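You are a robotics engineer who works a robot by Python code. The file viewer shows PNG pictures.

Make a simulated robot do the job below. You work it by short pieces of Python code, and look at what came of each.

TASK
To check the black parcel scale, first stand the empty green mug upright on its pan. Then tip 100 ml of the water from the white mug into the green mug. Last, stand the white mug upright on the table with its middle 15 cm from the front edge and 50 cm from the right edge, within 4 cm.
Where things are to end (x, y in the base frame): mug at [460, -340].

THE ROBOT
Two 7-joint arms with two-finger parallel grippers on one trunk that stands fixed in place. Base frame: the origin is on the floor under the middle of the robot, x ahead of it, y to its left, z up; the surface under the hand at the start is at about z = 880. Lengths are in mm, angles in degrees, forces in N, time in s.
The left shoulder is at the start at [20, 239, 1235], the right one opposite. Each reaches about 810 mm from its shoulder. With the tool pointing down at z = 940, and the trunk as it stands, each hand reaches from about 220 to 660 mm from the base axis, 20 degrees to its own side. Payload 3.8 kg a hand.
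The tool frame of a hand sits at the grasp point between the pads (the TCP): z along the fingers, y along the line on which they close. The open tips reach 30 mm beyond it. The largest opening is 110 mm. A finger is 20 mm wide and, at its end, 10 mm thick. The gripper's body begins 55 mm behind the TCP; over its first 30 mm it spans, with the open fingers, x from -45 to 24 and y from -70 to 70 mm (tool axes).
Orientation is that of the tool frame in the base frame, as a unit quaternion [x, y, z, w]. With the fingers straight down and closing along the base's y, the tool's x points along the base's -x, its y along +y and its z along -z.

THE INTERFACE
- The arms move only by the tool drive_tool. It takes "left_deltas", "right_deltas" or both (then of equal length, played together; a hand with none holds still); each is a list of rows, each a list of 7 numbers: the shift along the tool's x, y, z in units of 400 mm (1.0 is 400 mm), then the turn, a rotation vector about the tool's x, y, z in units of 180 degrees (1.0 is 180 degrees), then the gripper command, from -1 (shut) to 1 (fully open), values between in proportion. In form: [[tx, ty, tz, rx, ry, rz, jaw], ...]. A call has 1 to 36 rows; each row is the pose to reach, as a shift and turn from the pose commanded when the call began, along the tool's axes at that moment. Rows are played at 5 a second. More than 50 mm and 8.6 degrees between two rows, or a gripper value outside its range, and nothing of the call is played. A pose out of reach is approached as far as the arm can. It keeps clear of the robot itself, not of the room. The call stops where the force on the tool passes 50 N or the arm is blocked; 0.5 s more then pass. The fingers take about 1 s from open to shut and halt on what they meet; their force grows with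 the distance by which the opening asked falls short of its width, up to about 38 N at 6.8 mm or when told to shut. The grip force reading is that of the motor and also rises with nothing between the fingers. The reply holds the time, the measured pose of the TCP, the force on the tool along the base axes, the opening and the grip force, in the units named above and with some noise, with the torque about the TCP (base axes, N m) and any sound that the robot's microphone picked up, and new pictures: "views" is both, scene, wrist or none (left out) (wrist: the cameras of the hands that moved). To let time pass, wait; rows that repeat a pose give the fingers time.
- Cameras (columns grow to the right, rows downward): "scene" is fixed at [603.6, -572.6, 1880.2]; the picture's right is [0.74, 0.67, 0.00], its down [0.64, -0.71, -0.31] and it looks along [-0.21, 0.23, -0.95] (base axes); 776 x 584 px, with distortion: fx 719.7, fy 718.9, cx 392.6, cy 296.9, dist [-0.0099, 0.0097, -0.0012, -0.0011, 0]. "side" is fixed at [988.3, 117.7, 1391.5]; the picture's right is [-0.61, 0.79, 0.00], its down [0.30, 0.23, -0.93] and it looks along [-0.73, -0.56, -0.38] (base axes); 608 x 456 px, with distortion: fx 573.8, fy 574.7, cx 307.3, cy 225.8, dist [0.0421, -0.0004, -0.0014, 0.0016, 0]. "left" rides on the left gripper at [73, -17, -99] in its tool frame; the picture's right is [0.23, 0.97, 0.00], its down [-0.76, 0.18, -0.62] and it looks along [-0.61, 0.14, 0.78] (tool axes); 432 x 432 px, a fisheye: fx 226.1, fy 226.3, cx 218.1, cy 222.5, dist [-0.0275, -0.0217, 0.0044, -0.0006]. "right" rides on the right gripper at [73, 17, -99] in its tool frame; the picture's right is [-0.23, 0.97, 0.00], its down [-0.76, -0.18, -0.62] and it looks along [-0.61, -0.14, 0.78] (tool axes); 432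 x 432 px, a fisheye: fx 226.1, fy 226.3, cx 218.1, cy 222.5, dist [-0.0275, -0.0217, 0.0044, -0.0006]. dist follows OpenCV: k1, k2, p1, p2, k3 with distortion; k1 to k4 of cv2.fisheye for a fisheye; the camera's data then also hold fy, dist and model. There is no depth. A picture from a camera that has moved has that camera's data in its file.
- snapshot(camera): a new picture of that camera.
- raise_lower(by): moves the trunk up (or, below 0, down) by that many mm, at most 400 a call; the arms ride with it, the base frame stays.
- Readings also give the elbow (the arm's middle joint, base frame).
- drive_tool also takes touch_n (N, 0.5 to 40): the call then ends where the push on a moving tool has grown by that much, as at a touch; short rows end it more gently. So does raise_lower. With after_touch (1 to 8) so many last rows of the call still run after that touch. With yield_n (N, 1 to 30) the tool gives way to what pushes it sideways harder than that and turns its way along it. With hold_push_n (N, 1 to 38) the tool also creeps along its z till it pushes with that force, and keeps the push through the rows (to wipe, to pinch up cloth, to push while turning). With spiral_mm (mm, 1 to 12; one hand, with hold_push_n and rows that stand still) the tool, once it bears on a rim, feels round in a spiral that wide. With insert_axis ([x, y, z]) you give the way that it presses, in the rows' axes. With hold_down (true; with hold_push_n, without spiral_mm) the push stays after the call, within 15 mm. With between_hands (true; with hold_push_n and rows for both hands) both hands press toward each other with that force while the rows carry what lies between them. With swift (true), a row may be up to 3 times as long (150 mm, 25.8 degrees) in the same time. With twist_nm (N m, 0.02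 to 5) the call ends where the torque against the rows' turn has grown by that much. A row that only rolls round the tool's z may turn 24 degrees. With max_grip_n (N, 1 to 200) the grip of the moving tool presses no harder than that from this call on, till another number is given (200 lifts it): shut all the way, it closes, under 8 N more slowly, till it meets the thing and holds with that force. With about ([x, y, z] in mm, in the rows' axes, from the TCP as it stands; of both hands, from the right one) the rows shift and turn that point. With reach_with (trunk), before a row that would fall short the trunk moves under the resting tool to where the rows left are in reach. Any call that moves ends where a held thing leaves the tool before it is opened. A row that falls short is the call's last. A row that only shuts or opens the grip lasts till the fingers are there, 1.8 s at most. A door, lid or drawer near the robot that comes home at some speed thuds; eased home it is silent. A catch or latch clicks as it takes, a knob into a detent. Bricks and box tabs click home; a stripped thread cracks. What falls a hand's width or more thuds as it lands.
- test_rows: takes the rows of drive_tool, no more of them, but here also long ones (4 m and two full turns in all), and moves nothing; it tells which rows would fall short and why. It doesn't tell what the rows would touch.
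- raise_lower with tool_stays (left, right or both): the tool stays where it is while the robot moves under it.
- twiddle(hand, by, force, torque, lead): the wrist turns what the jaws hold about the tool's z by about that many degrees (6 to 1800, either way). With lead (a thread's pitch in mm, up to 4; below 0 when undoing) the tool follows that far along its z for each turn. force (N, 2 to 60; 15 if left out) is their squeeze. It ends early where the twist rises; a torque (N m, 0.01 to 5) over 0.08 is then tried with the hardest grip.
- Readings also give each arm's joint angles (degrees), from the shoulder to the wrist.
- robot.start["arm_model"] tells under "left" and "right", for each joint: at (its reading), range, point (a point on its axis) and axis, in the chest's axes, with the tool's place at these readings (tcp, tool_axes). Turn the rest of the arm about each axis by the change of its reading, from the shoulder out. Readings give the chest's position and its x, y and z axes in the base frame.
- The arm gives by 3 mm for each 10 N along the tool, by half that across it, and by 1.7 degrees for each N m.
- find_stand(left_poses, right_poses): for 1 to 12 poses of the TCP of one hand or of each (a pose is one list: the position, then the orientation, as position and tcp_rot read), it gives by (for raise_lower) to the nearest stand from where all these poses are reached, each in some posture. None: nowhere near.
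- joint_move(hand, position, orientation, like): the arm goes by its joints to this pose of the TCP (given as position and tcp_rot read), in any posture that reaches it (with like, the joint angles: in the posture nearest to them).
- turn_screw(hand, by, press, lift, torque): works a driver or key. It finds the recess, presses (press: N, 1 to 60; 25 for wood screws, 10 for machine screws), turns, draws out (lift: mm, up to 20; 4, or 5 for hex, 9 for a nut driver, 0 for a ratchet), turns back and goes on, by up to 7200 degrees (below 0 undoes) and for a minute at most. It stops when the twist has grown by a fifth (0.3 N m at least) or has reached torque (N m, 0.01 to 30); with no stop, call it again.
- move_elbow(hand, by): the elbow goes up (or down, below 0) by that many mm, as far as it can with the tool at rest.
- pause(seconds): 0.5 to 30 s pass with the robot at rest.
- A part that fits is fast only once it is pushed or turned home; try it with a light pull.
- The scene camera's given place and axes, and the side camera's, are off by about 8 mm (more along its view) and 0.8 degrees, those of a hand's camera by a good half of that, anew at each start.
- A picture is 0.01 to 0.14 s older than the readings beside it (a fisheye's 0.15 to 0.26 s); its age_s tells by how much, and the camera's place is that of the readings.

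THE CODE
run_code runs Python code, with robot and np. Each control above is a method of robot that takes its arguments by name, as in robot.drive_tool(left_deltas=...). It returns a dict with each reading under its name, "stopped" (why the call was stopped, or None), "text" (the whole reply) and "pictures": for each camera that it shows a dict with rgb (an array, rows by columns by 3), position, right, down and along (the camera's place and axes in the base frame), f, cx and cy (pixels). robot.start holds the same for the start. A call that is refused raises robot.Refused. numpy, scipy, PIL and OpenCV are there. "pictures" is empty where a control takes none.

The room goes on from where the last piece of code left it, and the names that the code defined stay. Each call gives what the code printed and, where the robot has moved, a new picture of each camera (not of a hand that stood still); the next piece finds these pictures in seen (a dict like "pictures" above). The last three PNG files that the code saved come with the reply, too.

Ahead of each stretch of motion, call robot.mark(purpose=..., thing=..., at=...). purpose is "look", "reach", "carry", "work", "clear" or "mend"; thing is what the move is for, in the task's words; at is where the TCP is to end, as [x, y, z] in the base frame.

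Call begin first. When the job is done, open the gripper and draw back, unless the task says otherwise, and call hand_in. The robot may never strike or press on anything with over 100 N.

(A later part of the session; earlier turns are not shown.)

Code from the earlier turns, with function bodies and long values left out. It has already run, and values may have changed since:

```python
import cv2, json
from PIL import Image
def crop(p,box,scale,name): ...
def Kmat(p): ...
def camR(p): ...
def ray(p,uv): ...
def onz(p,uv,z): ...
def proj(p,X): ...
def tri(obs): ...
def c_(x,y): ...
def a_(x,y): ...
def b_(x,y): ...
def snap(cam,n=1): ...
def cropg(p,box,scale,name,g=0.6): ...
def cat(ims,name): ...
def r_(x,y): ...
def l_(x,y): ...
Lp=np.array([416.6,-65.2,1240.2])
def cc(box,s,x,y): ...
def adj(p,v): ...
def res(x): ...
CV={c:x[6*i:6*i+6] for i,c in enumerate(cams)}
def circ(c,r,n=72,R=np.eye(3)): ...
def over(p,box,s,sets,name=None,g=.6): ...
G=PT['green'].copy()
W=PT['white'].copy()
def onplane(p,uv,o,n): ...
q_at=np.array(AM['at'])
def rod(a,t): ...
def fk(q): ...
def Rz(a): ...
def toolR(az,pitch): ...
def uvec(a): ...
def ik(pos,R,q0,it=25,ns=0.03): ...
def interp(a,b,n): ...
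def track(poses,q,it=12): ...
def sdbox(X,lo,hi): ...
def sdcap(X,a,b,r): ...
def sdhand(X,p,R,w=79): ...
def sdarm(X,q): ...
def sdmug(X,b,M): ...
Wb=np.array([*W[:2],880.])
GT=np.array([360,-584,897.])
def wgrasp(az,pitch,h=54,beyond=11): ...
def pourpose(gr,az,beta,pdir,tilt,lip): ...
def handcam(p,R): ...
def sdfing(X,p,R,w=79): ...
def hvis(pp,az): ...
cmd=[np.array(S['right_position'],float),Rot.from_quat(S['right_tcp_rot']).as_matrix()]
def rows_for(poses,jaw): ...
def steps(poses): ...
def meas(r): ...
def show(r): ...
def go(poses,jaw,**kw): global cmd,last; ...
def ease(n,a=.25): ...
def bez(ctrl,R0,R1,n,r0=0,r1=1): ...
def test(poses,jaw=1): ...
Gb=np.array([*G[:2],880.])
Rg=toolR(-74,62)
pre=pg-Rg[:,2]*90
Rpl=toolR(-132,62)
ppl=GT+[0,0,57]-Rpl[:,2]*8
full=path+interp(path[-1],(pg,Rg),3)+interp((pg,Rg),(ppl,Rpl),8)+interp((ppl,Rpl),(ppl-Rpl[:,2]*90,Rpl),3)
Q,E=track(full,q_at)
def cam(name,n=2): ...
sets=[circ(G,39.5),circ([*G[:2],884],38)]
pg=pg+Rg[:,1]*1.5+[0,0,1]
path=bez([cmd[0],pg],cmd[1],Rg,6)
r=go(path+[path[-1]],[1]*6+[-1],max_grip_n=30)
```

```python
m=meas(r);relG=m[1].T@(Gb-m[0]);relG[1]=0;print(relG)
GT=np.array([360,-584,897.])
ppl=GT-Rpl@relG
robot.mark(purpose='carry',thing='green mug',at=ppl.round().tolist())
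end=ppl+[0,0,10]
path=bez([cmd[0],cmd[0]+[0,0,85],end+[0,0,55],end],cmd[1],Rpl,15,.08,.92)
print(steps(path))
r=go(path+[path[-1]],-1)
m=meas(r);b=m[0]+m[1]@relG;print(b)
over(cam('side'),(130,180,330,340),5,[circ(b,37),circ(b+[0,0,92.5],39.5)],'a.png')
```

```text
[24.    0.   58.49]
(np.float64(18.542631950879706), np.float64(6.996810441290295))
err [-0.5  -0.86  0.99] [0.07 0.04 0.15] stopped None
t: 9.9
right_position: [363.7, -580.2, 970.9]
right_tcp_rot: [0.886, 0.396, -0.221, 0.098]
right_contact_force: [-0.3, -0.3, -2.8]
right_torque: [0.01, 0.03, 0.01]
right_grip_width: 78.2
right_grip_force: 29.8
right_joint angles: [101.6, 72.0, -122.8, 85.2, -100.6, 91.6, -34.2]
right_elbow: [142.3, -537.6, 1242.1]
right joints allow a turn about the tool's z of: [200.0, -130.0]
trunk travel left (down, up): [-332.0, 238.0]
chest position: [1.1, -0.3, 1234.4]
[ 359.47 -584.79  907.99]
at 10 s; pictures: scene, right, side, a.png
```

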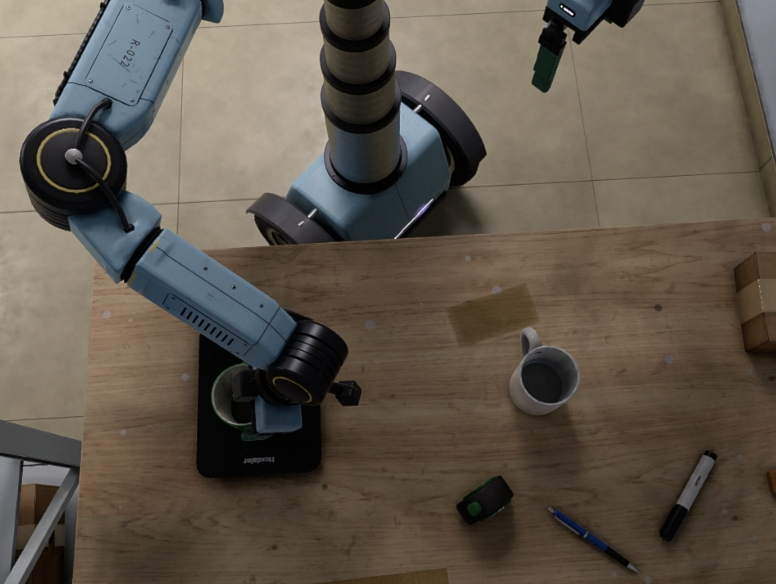

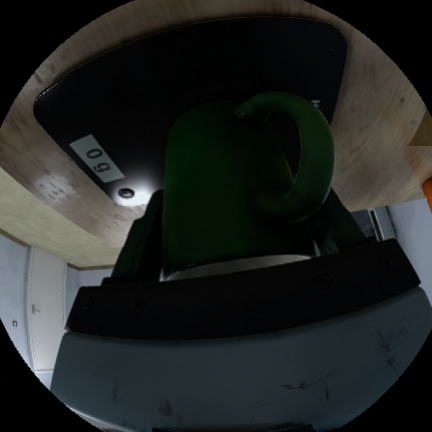

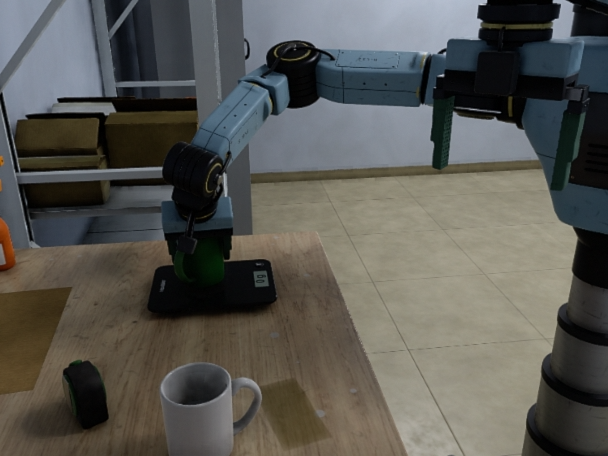

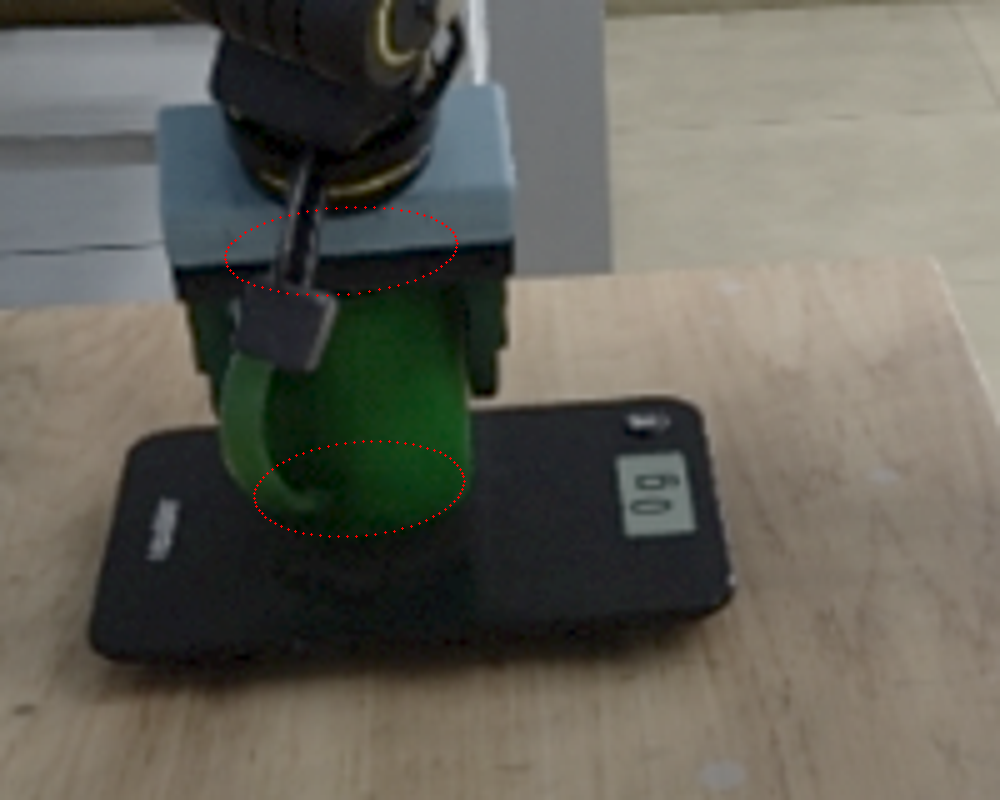

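```python
path=[(cmd[0]+[0,0,-d],cmd[1]) for d in (3,6,8,10,11.5,13,14.5,16)]
r=go(path,-1,touch_n=2.5)
```

```text
err [-0.3  -0.86  8.59] [0.13 0.19 0.11] stopped stopped in row 5 (right hand): the force on the tool changed by as much as was asked; the commanded pose now lies on the row's line, as far along as the tool got
t: 11.3
right_position: [363.9, -580.2, 962.5]
right_tcp_rot: [0.886, 0.396, -0.222, 0.097]
right_contact_force: [-0.8, -0.5, -1.8]
right_torque: [0.0, -0.02, -0.03]
right_grip_width: 78.2
right_grip_force: 30.9
right_joint angles: [100.5, 71.7, -122.8, 84.8, -100.6, 90.5, -34.0]
right_elbow: [142.6, -537.2, 1241.9]
right joints allow a turn about the tool's z of: [200.0, -130.0]
trunk travel left (down, up): [-332.0, 238.0]
chest position: [1.0, -0.2, 1234.4]
stopped in row 5 (right hand): the force on the tool changed by as much as was asked; the commanded pose now lies on the row's line, as far along as the tool got
at 11 s; pictures: scene, right, side
```

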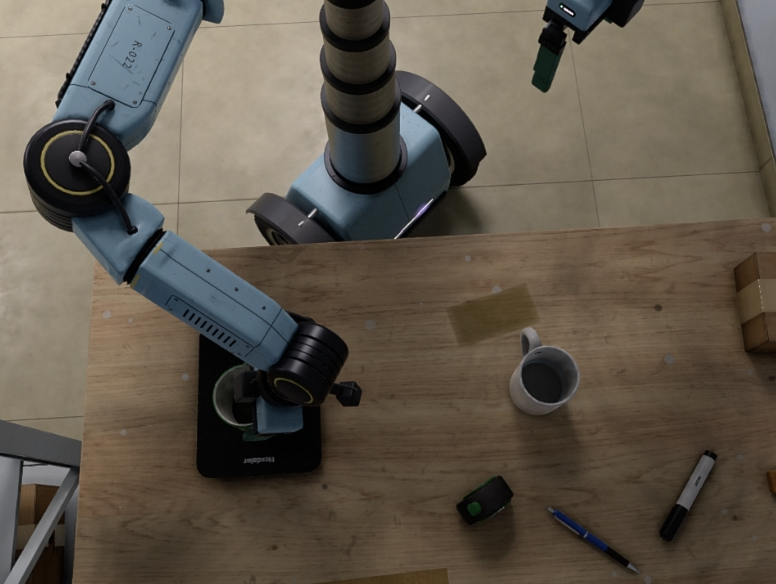

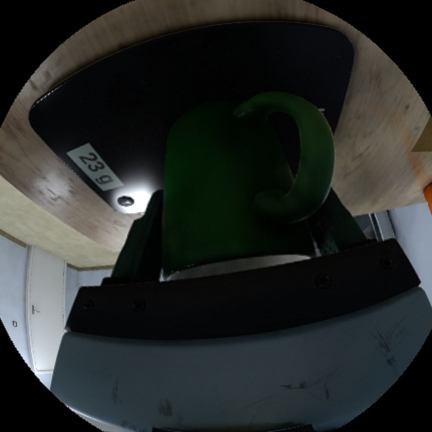

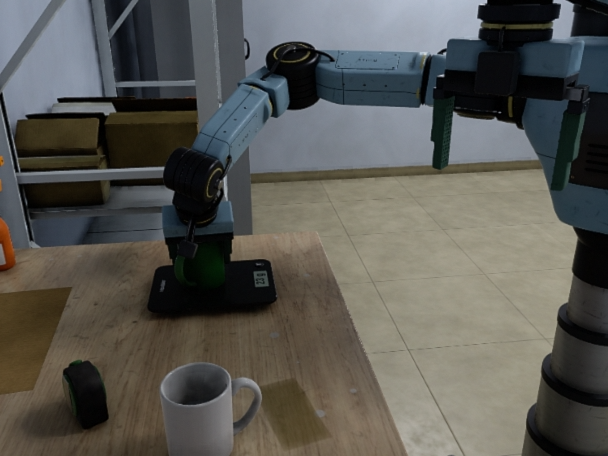

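```python
m=meas(r);GT=m[0]+m[1]@relG;GT[2]-=.3;print(GT)
def mugpts(b,M,ha):
    X=[circ([0,0,z],39.5,36) for z in np.linspace(2,92.5,10)]
    X+=[np.array([uvec(ha)*r+uvec(ha+90)*l+[0,0,z] for r,z in [(43,87),(49,87),(55,87),(60,85),(65,81),(70,75),(73,68),(76,53),(71,33),(60,17),(45,9)] for l in(-7,0,7)])]
    return b+np.concatenate(X)@M.T
GP=mugpts(GT,np.eye(3),15);WP=mugpts(Wb,np.eye(3),147)
az=-33;gr=wgrasp(az,46,54,11)
print('grasp clearance',sdhand(WP,*gr,110).min())
p0=cmd[0]+[0,0,-.5]
preW=gr[0]+[0,0,80]-uvec(az)*15
op=[(p0,cmd[1]),(p0,cmd[1])]
path=bez([p0,p0-Rpl[:,2]*110,p0-Rpl[:,2]*150,preW+[0,0,75]-uvec(az)*12,preW],cmd[1],gr[1],27,.14,.96)
test(op+path+[gr])
Q,E=track(path,np.array(r['right_joint angles']))
LF=np.array([Lp+[0,-60,-30],Lp+[0,-70,55]])
for p,q in zip(path,Q): print(p[0].round(),round(sdhand(GP,*p,110).min()),round(sdhand(WP,*p,110).min()),round(sdarm(LF,q).min()),q.round())
```

```text
[ 359.5  -584.73  899.3 ]
grasp clearance 2.0209639619618898
(np.float64(81.39410298049852), np.float64(6.87941429564943)) every row is in reach
[ 365. -579.  964.] 15 204 346 [  99.   72. -121.   84. -101.   91.  -34.]
[ 367. -577.  970.] 15 202 343 [  99.   72. -120.   85. -101.   93.  -34.]
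[ 370. -573.  980.] 15 200 337 [  99.   72. -118.   85. -101.   94.  -34.]
[ 375. -568.  993.] 15 197 330 [ 100.   71. -117.   85. -101.   96.  -34.]
[ 382. -560. 1007.] 17 194 322 [ 101.   70. -115.   85. -100.   99.  -34.]
[ 389. -551. 1022.] 18 190 310 [ 102.   69. -114.   86. -100.  101.  -34.]
[ 399. -540. 1036.] 29 184 293 [ 103.   68. -114.   87. -101.  102.  -35.]
[ 410. -527. 1047.] 44 177 275 [ 105.   67. -114.   89. -102.  103.  -37.]
[ 421. -513. 1056.] 56 170 254 [ 105.   65. -113.   90. -103.  103.  -39.]
[ 433. -498. 1063.] 67 164 233 [ 106.   63. -113.   92. -105.  103.  -41.]
[ 445. -483. 1068.] 79 160 213 [ 107.   61. -114.   93. -106.  102.  -43.]
[ 458. -468. 1072.] 89 157 194 [ 107.   59. -114.   95. -108.  101.  -46.]
[ 470. -452. 1074.] 99 155 175 [ 107.   57. -114.   96. -110.  100.  -49.]
[ 483. -436. 1076.] 110 140 159 [ 107.   55. -114.   97. -112.   98.  -53.]
[ 495. -421. 1077.] 123 119 143 [ 107.   54. -114.   98. -114.   96.  -56.]
[ 508. -405. 1077.] 137 101 129 [ 107.   52. -114.   99. -116.   93.  -60.]
[ 521. -389. 1076.] 148 86 116 [ 106.   51. -114.   99. -118.   91.  -63.]
[ 534. -374. 1075.] 163 77 105 [ 106.   49. -114.   99. -120.   88.  -67.]
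[ 546. -359. 1072.] 178 73 96 [ 105.   48. -114.   99. -122.   85.  -70.]
[ 559. -343. 1068.] 194 71 88 [ 104.   46. -114.   98. -124.   82.  -73.]
[ 572. -329. 1063.] 211 67 82 [ 103.   44. -114.   97. -126.   80.  -76.]
[ 584. -315. 1057.] 226 57 78 [ 102.   42. -114.   95. -127.   77.  -79.]
[ 594. -303. 1049.] 240 48 77 [ 100.   41. -114.   93. -128.   75.  -81.]
[ 603. -295. 1040.] 249 40 78 [  99.   39. -113.   92. -129.   73.  -82.]
[ 607. -292. 1031.] 254 33 81 [  98.   38. -113.   90. -130.   72.  -82.]
[ 609. -291. 1024.] 255 28 84 [  97.   38. -113.   89. -131.   71.  -82.]
[ 610. -291. 1022.] 254 27 85 [  96.   38. -113.   89. -131.   71.  -82.]
at 11 s; pictures: scene, side
```

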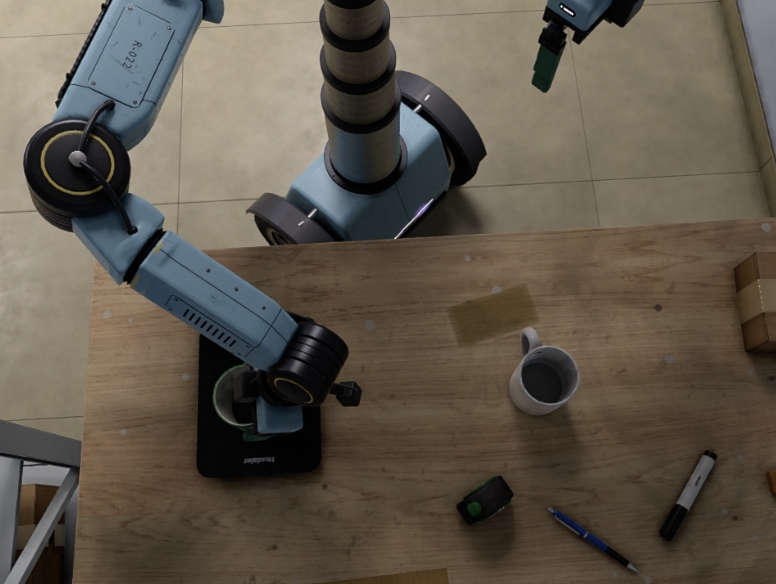

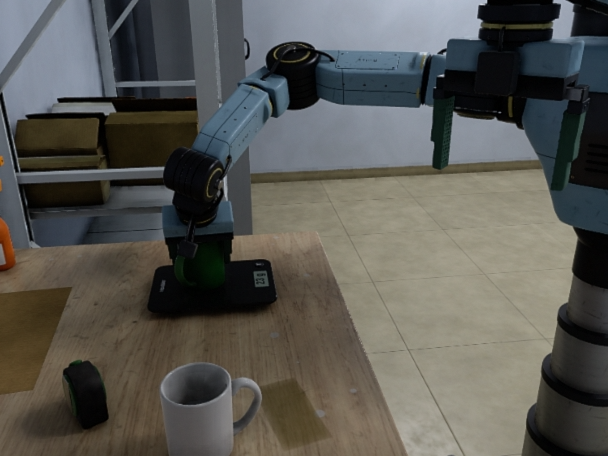

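```python
gr=wgrasp(az,49,60,11)
print('grasp clearance',sdhand(WP,*gr,110).min())
preW=gr[0]+[0,0,72]-uvec(az)*18
robot.mark(purpose='clear',thing='green mug',at=p0.round().tolist())
r=go([(cmd[0],cmd[1])],1)
assert r['right_grip_width']>105
p0=cmd[0]
path=bez([p0,p0-Rpl[:,2]*110,p0-Rpl[:,2]*150,preW+[0,0,70]-uvec(az)*15,preW],cmd[1],gr[1],23,.14,.96)
print(steps(path))
robot.mark(purpose='reach',thing='white mug',at=gr[0].round().tolist())
r=go(path,1)
over(cam('right'),(0,0,432,432),2.2,[circ(W,39.5),circ([*W[:2],884],38),WP[360:]],'a.png')
over(cam('scene'),(180,300,340,490),5,[circ(GT+[0,0,92.5],39.5)],'b.png')
```

```text
grasp clearance 8.285754223524014
err [-1.3  2.7  1.3] [0. 0. 0.] stopped None
t: 12.1
right_position: [362.6, -577.5, 963.8]
right_tcp_rot: [0.886, 0.396, -0.222, 0.097]
right_contact_force: [0.0, 0.5, 0.3]
right_mean force: [0.26, 0.07, -0.86]
right_torque: [0.01, 0.03, 0.02]
right_grip_width: 109.9
right_grip_force: 0.2
right_joint angles: [100.4, 71.6, -122.8, 84.9, -100.5, 90.6, -33.8]
right_elbow: [142.6, -537.2, 1241.9]
right joints allow a turn about the tool's z of: [200.0, -130.0]
trunk travel left (down, up): [-332.0, 238.0]
chest position: [1.0, -0.1, 1234.4]
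(np.float64(23.542785994071114), np.float64(8.045054444422552))
err [ 0.86  1.48 -1.  ] [-0.27 -0.1  -0.22] stopped None
t: 17.2
right_position: [608.3, -288.2, 1019.3]
right_tcp_rot: [0.267, 0.897, -0.102, 0.337]
right_contact_force: [-0.1, 0.2, 0.5]
right_torque: [-0.02, 0.01, 0.0]
right_grip_width: 109.9
right_grip_force: 0.0
right_joint angles: [100.6, 35.5, -119.5, 87.7, -124.6, 67.6, -81.1]
right_elbow: [293.6, -405.6, 1273.1]
right joints allow a turn about the tool's z of: [290.0, -100.0]
trunk travel left (down, up): [-332.0, 238.0]
chest position: [-0.3, -0.3, 1235.7]
at 17 s; pictures: scene, right, side, a.png, b.png
```

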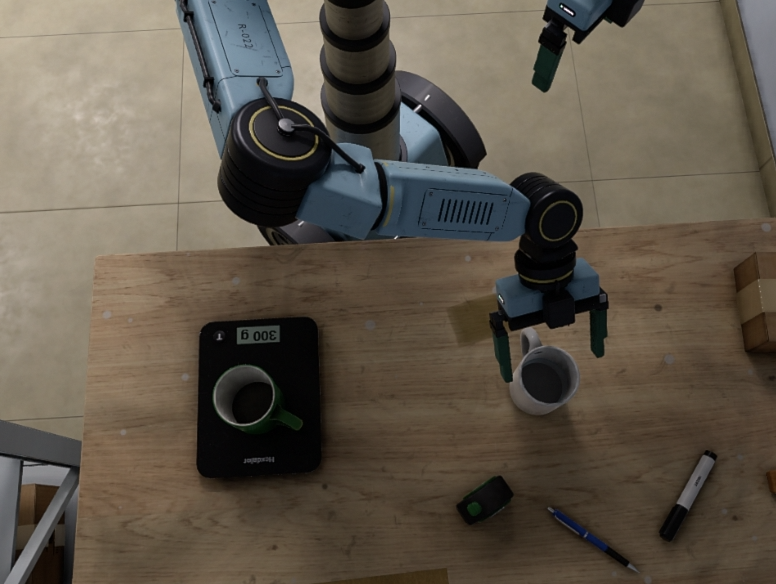

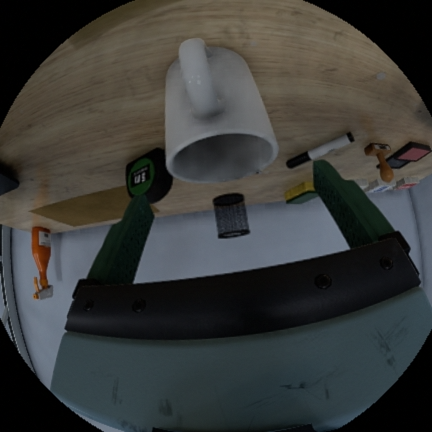

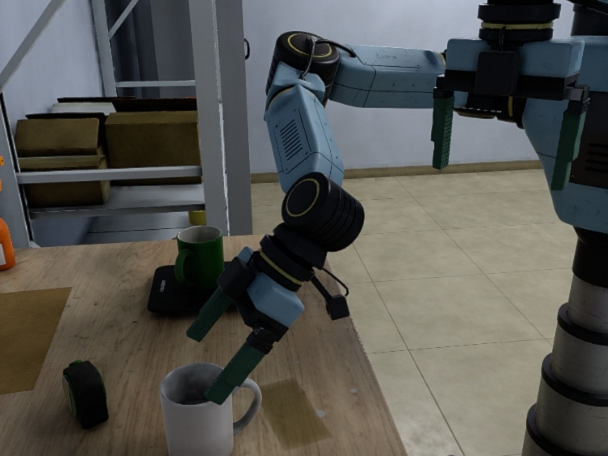

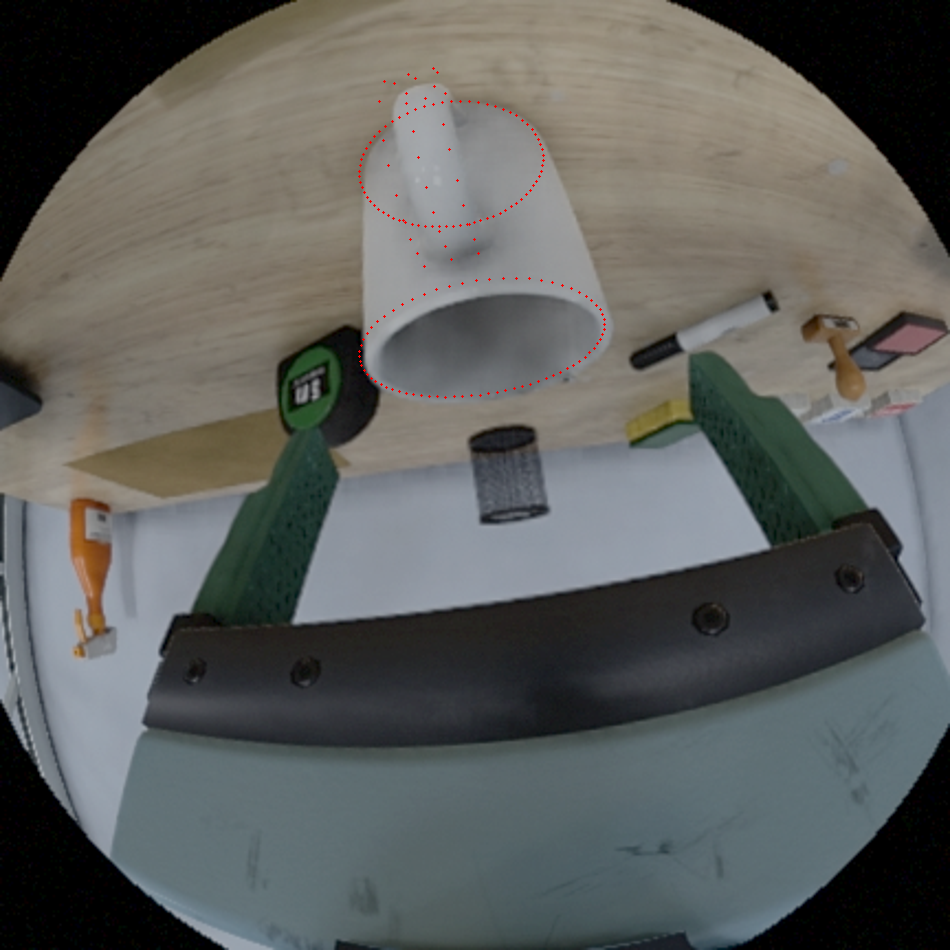

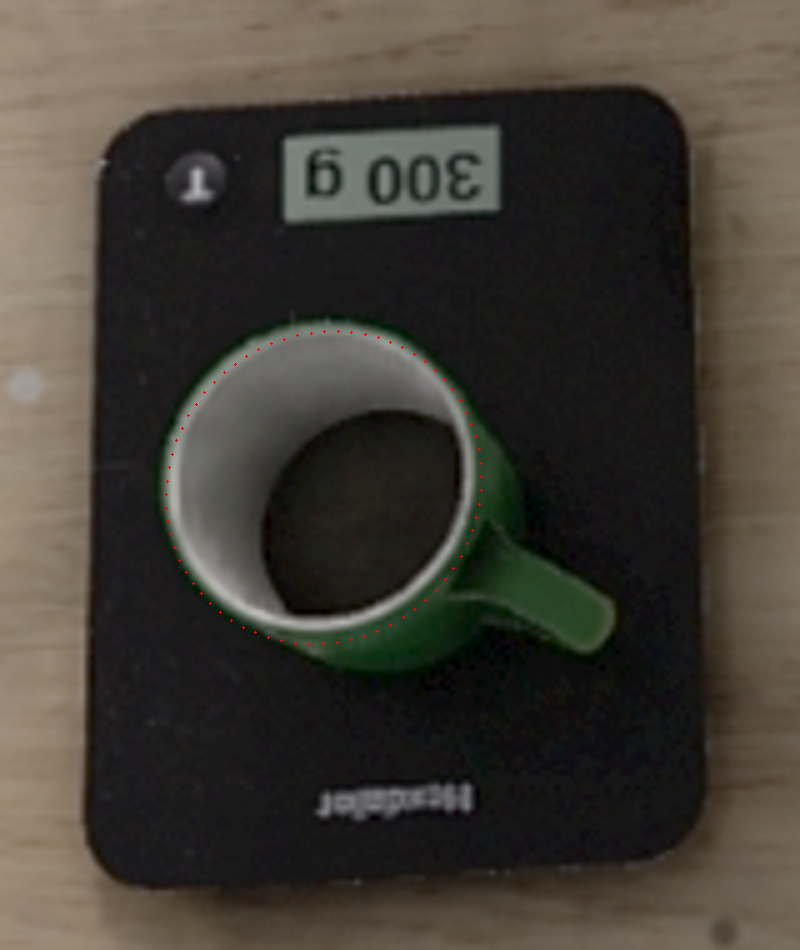

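```python
GT=np.array([357.3,-583.5,899.3]);GP=mugpts(GT,np.eye(3),14)
tgt=gr[0]+[0,0,1]+uvec(az)*1
path=bez([cmd[0],tgt-gr[1][:,2]*25,tgt],cmd[1],gr[1],6)
r=go(path+[path[-1]],[1]*6+[-1],max_grip_n=200)
cropg(snap('side'),(130,290,330,456),5,'a.png')
```

```text
err [-0.57  2.33 -0.3 ] [-0.31 -0.09 -0.11] stopped None
t: 19.9
right_position: [622.8, -297.7, 949.0]
right_tcp_rot: [0.266, 0.897, -0.102, 0.337]
right_contact_force: [0.4, 0.6, 0.5]
right_torque: [-0.03, 0.03, 0.02]
right_grip_width: 76.7
right_grip_force: 38.0
right_joint angles: [91.9, 32.2, -120.7, 78.3, -129.2, 60.5, -79.3]
right_elbow: [308.0, -387.4, 1231.7]
right joints allow a turn about the tool's z of: [280.0, -100.0]
trunk travel left (down, up): [-332.0, 238.0]
chest position: [-0.3, -0.3, 1235.7]
at 20 s; pictures: scene, right, side, a.png
```

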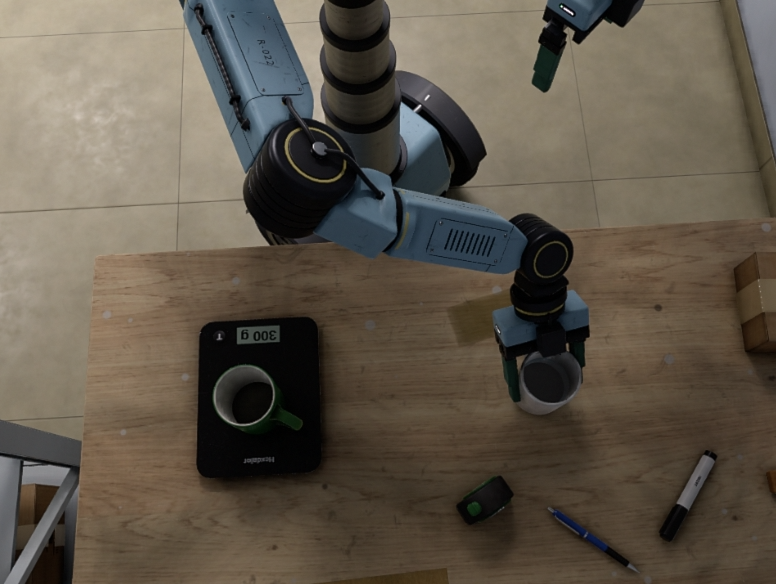

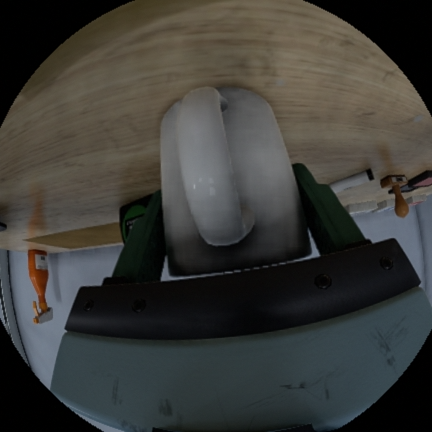

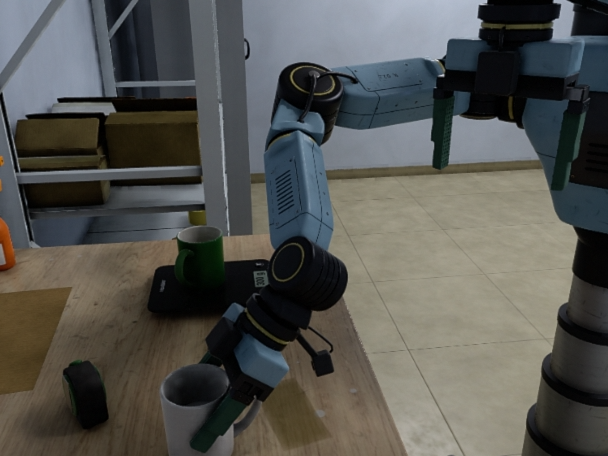

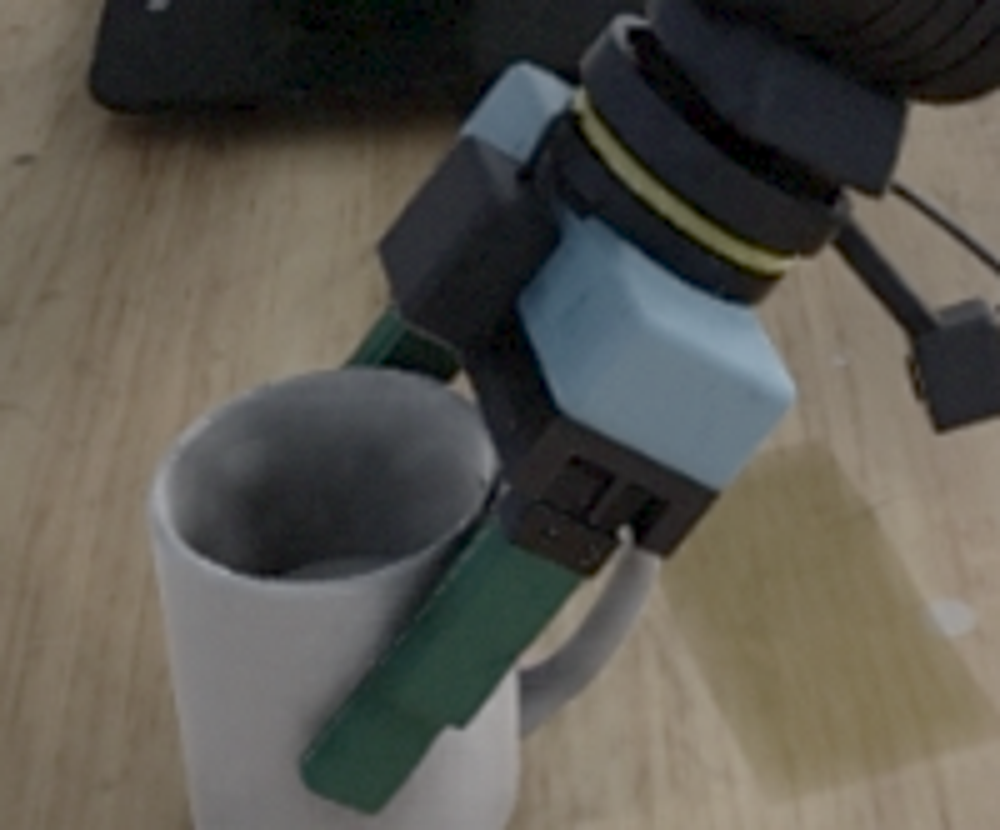

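```python
m=meas(r);ref_hand=snap('right',2)
Wb=np.array([629.8,-302.3,880.]);print('rel',m[1].T@(Wb-m[0]))
gr=(m[0],m[1])
xs=np.linspace(-1,1,2001)
def vol(t,Ri=35.3,Hi=86):
    x=xs*Ri;h=np.clip(Hi-(Ri-x)*np.tan(np.radians(t)),0,None);return np.sum(h*2*np.sqrt(Ri**2-x**2+1e-9))*(x[1]-x[0])/1000
print([(t,round(vol(t))) for t in (0,30,40,45,50,53,56,60,65,70,72,74,76,78,80,82,84)])
WL=np.concatenate([circ([0,0,z],39.5,90) for z in np.linspace(0,92.5,40)])
GR=np.concatenate([GP,circ(GT+[0,0,92.5],39.5,120)])
beta=-45
for haz in (-55,-62,-70):
  pdir=haz+beta
  for t,d,h in [(40,24,24),(50,19,25),(55,17,24),(60,16,22),(70,14,19),(80,12,17),(85,12,16)]:
    pp=pourpose(gr,az,beta,pdir,t,GT+[0,0,92.5+h]-uvec(pdir)*d)
    v=hvis(pp,az)
    print(haz,t,'mug clr',round(min(sdmug(pp[2]+WL@pp[3].T,GT,np.eye(3)).min(),sdmug(GR,*pp[2:]).min()),1),'hand clr',round(sdhand(GR,*pp[:2]).min(),1),'vis',v[0][-1].round(),round(v[1]),pp[0].round())
```

```text
rel [39.19  0.23 57.4 ]
[(0, 337), (30, 257), (40, 221), (45, 198), (50, 172), (53, 154), (56, 135), (60, 112), (65, 85), (70, 61), (72, 52), (74, 43), (76, 36), (78, 28), (80, 22), (82, 16), (84, 10)]
-55 40 mug clr 2.6 hand clr 7.7 vis [ 80. 146.] 17 [ 364. -510. 1026.]
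-55 50 mug clr 5.0 hand clr 8.3 vis [ 78. 160.] 18 [ 363. -518. 1036.]
-55 55 mug clr 5.8 hand clr 8.5 vis [ 77. 168.] 19 [ 362. -522. 1039.]
-55 60 mug clr 6.3 hand clr 9.3 vis [ 77. 177.] 19 [ 362. -525. 1041.]
-55 70 mug clr 8.1 hand clr 10.7 vis [ 76. 195.] 20 [ 360. -532. 1045.]
-55 80 mug clr 11.0 hand clr 12.0 vis [ 75. 212.] 21 [ 359. -540. 1048.]
-55 85 mug clr 12.5 hand clr 13.4 vis [ 75. 221.] 21 [ 358. -544. 1050.]
-62 40 mug clr 2.6 hand clr 7.7 vis [ 72. 157.] 20 [ 373. -512. 1026.]
-62 50 mug clr 5.0 hand clr 8.4 vis [ 71. 171.] 21 [ 371. -519. 1036.]
-62 55 mug clr 5.8 hand clr 8.5 vis [ 70. 179.] 21 [ 370. -523. 1039.]
-62 60 mug clr 6.3 hand clr 9.3 vis [ 70. 188.] 22 [ 369. -526. 1041.]
-62 70 mug clr 8.1 hand clr 10.7 vis [ 69. 205.] 23 [ 367. -533. 1045.]
-62 80 mug clr 11.0 hand clr 12.0 vis [ 69. 222.] 22 [ 364. -541. 1048.]
-62 85 mug clr 12.5 hand clr 13.4 vis [ 69. 232.] 19 [ 363. -544. 1050.]
-70 40 mug clr 2.6 hand clr 7.7 vis [ 65. 170.] 23 [ 383. -515. 1026.]
-70 50 mug clr 5.0 hand clr 8.3 vis [ 64. 183.] 24 [ 380. -522. 1036.]
-70 55 mug clr 5.8 hand clr 8.5 vis [ 64. 191.] 24 [ 378. -525. 1039.]
-70 60 mug clr 6.3 hand clr 9.3 vis [ 64. 200.] 25 [ 377. -528. 1041.]
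-70 70 mug clr 8.1 hand clr 10.7 vis [ 64. 218.] 23 [ 374. -535. 1045.]
-70 80 mug clr 11.0 hand clr 12.0 vis [ 64. 235.] 19 [ 370. -542. 1048.]
-70 85 mug clr 12.5 hand clr 13.4 vis [ 65. 244.] 17 [ 369. -545. 1050.]
at 20 s; pictures: none, as the robot has not moved
```

```python
haz=-62;pdir=haz+beta
def lipat(t):
    d=np.interp(t,[40,45,55,60,70,80,90],[24,21,16,15,13,12,12]);h=np.interp(t,[40,45,55,60,70,80,90],[33,32,29,26,22,19,17])
    return GT+[0,0,92.5+h]-uvec(pdir)*d
def pour(t): return pourpose(gr,az,beta,pdir,t,lipat(t))
def sm(w):
    w=np.clip(w,0,1);return 3*w*w-2*w**3
L0=Wb+uvec(az+beta)*38.5+[0,0,92.5];L1=lipat(44)
n=28
lp=[p[0] for p in bez([L0,L0+[0,0,85],L1-uvec(pdir)*130+[0,0,12],L1],np.eye(3),np.eye(3),n-2)]+[L1,L1]
path=[pourpose(gr,az,beta,az+beta+(haz-az)*sm(((i+1)/n-.1)/.65),44*sm(((i+1)/n-.42)/.58),lp[i]) for i in range(n)]
for p in path[::2]+path[-1:]: print(p[0].round(),round(np.degrees(np.arccos(p[3][2,2]))),round((p[2]+WL@p[3].T)[:,2].min()),round(sdmug(GR,*p[2:]).min()),round(sdhand(GR,*p[:2]).min()))
test(path+[pour(t) for t in (50,56,62,68,74,80,86)],-1)
```

```text
[ 623. -298.  951.] 0 882 286 255
[ 619. -300.  967.] 0 898 282 254
[ 600. -308.  987.] 0 918 263 243
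[ 572. -322. 1000.] 0 931 236 220
[ 543. -339. 1007.] 0 938 206 191
[ 516. -356. 1011.] 0 942 177 162
[ 489. -376. 1013.] 1 943 149 135
[ 463. -396. 1015.] 5 943 125 113
[ 439. -417. 1019.] 11 943 103 88
[ 415. -442. 1023.] 18 943 73 62
[ 394. -470. 1027.] 27 945 42 37
[ 379. -496. 1031.] 34 949 19 17
[ 373. -512. 1035.] 40 953 8 8
[ 372. -515. 1038.] 44 956 8 7
[ 372. -515. 1038.] 44 957 9 8
(np.float64(17.58072258606745), np.float64(6.00000000000001)) every row is in reach
at 20 s; pictures: scene, side
```

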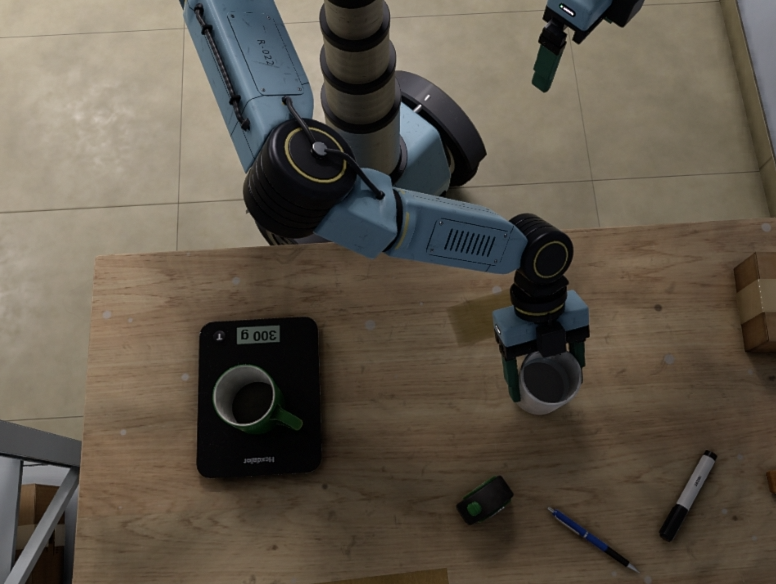

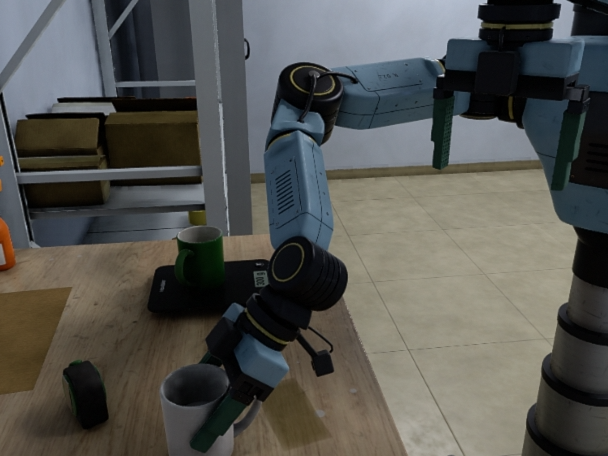

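```python
L1=lipat(40)+[0,0,4]-uvec(pdir)*2
n=26
lp=[p[0] for p in bez([L0,L0+[0,0,85],L1-uvec(pdir)*130+[0,0,15],L1],np.eye(3),np.eye(3),n)]
path=[pourpose(gr,az,beta,az+beta+(haz-az)*sm(((i+1)/n-.1)/.65),40*sm(((i+1)/n-.45)/.55),lp[i]) for i in range(n)]
print(steps(path),min(sdmug(GR,*p[2:]).min() for p in path),min(sdhand(GR,*p[:2]).min() for p in path))
robot.mark(purpose='carry',thing='white mug',at=path[-1][0].round().tolist())
r=go(path,-1)
def mugnow(r):
    m=meas(r);M=m[1]@gr[1].T;return m[0]+M@(Wb-gr[0]),M
DC=np.array([[314.74,-496.17],[271.51,-539.6],[253.89,-522.77],[297.41,-479.02]])
def dispimg(p,s=8):
    c=np.r_[DC.mean(0),899];u=np.r_[DC[1]-DC[0],0];u/=np.linalg.norm(u);v=np.r_[DC[3]-DC[0],0];v/=np.linalg.norm(v)
    a,b=np.meshgrid(np.arange(-40,40,1/s),np.arange(-22,22,1/s))
    uv=proj(p,c+a.reshape(-1,1)*u+b.reshape(-1,1)*v).reshape(*a.shape,2).astype(np.float32)
    im=cv2.remap(p['rgb'],uv[...,0],uv[...,1],cv2.INTER_CUBIC).astype(float)
    return Image.fromarray(np.clip(im*230/np.percentile(im,98),0,255).astype(np.uint8))
def look(r,full=True):
    b,M=mugnow(r);print('tilt',np.degrees(np.arccos(M[2,2])),'lip-green rim centre',b+M@(uvec(az+beta)*38.5+[0,0,92.5])-GT-[0,0,92.5])
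    sets=[circ(b+M[:,2]*92.5,39.5,48,M),circ(b+M[:,2]*3,38,48,M),circ(GT+[0,0,92.5],39.5,48)]
    h,s_,c_2=cam('right',1),cam('side',1),cam('scene',1)
    if full: cat([over(s_,(140,150,320,330),4,sets),over(c_2,(170,270,350,450),4,sets)],'a.png')
    cat([dispimg(h),dispimg(s_,5)],'b.png')
look(r)
```

```text
(np.float64(17.904806747226484), np.float64(4.21761119190798)) 12.450724196467405 8.807344841187035
err [-1.34  1.1  -0.27] [-0.12 -0.05  0.09] stopped None
t: 25.5
right_position: [372.3, -508.8, 1039.1]
right_tcp_rot: [0.569, 0.784, 0.138, 0.206]
right_contact_force: [-0.7, -0.5, -4.6]
right_torque: [-0.05, 0.02, 0.0]
right_grip_width: 76.7
right_grip_force: 38.4
right_joint angles: [112.2, 101.9, -113.9, 117.2, -104.7, 63.0, -89.4]
right_elbow: [-12.3, -558.0, 1207.6]
right joints allow a turn about the tool's z of: [260.0, -80.0]
trunk travel left (down, up): [-332.0, 238.0]
chest position: [0.5, -0.7, 1234.5]
tilt 39.8982685099224 lip-green rim centre [ 6.34 25.93 36.82]
at 26 s; pictures: scene, right, side, a.png, b.png
```

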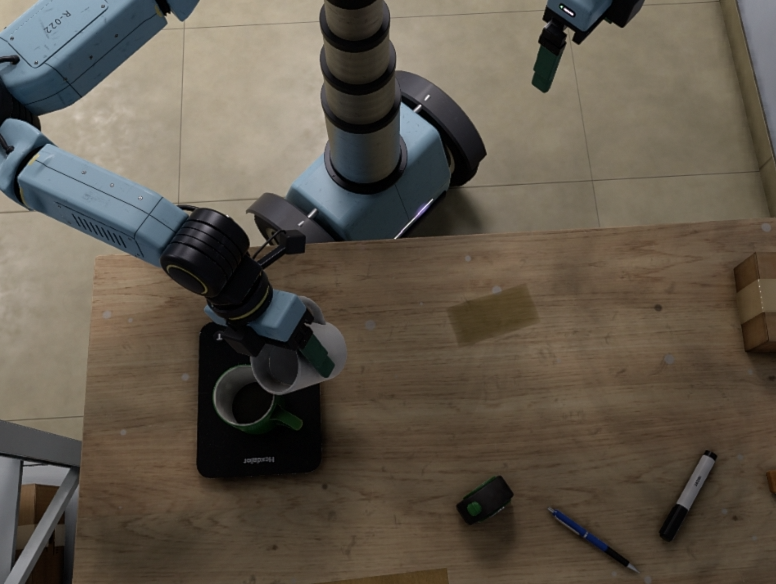

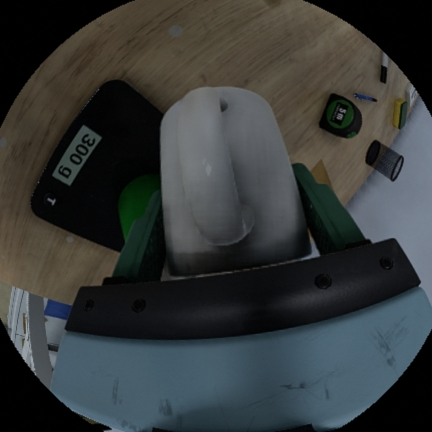

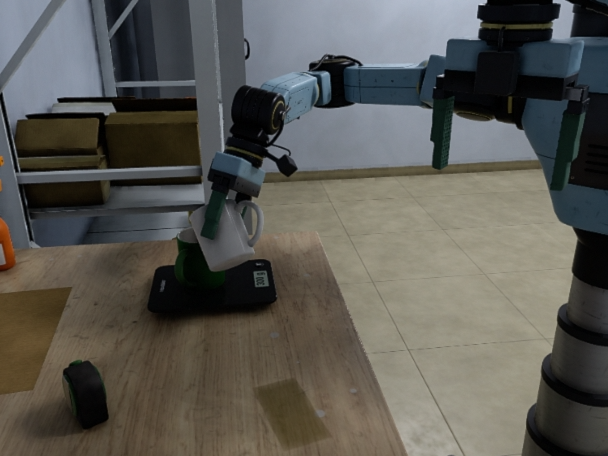

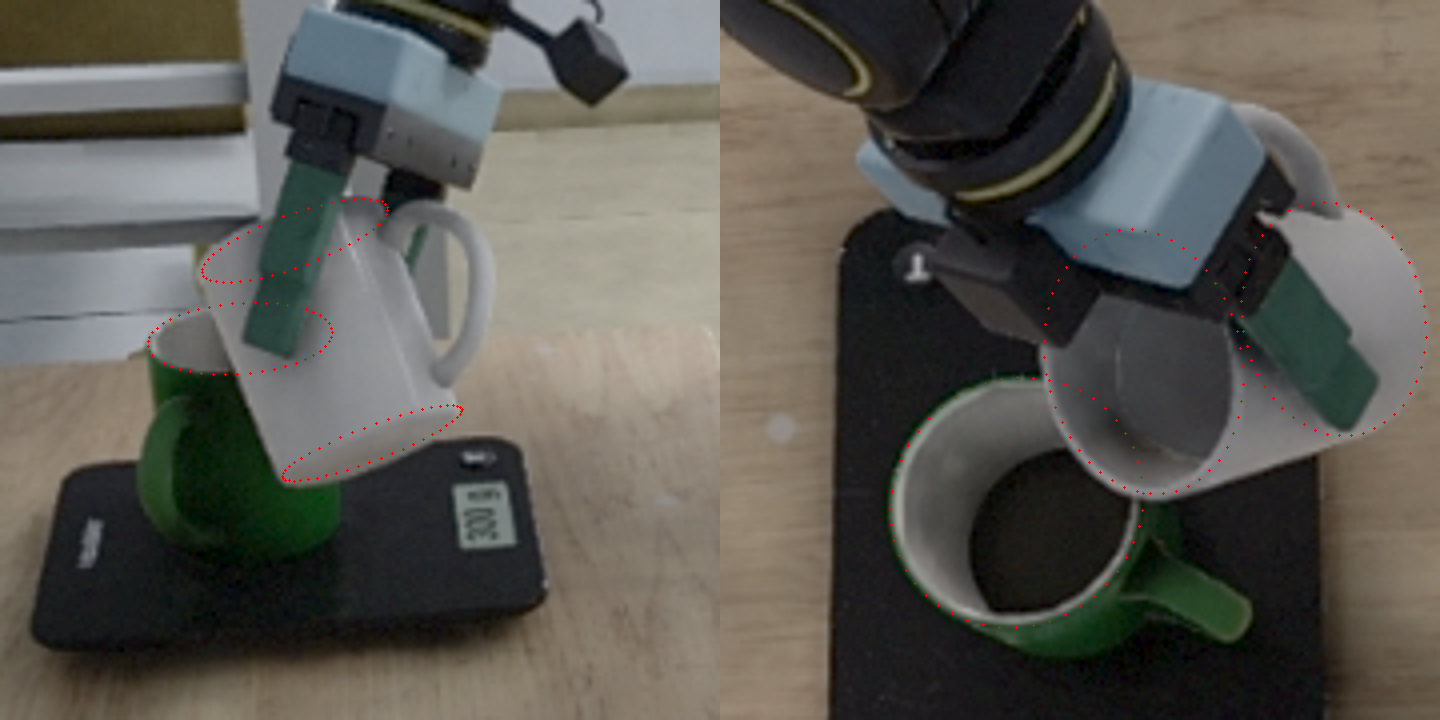

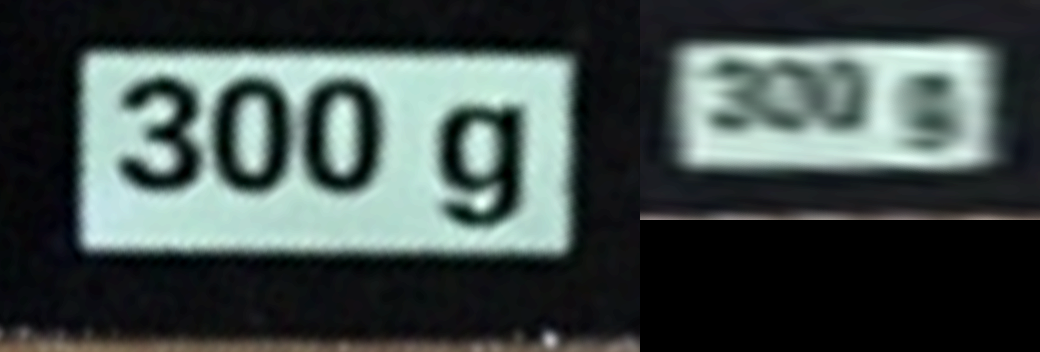

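```python
corr=np.array([1.,-1.,0])
def pourc(t):
    p=pour(t);return (p[0]+corr,p[1],p[2]+corr,p[3])
robot.mark(purpose='work',thing='tip 100 ml of water from the white mug into the green mug',at=pourc(77)[0].round().tolist())
ts=[41,43,45.5,48,50.3,52.4,54.2,55.8,57.2,58.5,59.7,60.9,62,63.1,64.2,65.2,66.1,66.7,67]
path=[pourc(t) for t in ts]
path=[(p[0]+np.array([0,0,3.])*max(0,1-i/5),p[1]) for i,p in enumerate(path)]
r=go(path,-1)
look(r)
```

```text
err [-2.25  0.97  1.56] [-0.26  0.14  0.06] stopped None
t: 30.0
right_position: [365.8, -531.5, 1048.3]
right_tcp_rot: [0.59, 0.718, 0.346, 0.126]
right_contact_force: [0.3, 0.4, -4.0]
right_torque: [-0.08, 0.01, 0.0]
right_grip_width: 76.7
right_grip_force: 37.6
right_joint angles: [119.4, 108.5, -119.1, 103.3, -71.8, 56.1, -112.3]
right_elbow: [-41.6, -553.4, 1184.2]
right joints allow a turn about the tool's z of: [290.0, -60.0]
trunk travel left (down, up): [-332.0, 238.0]
chest position: [1.3, 1.0, 1235.1]
tilt 66.70694498613707 lip-green rim centre [ 2.7  12.83 24.96]
at 30 s; pictures: scene, right, side, a.png, b.png
```

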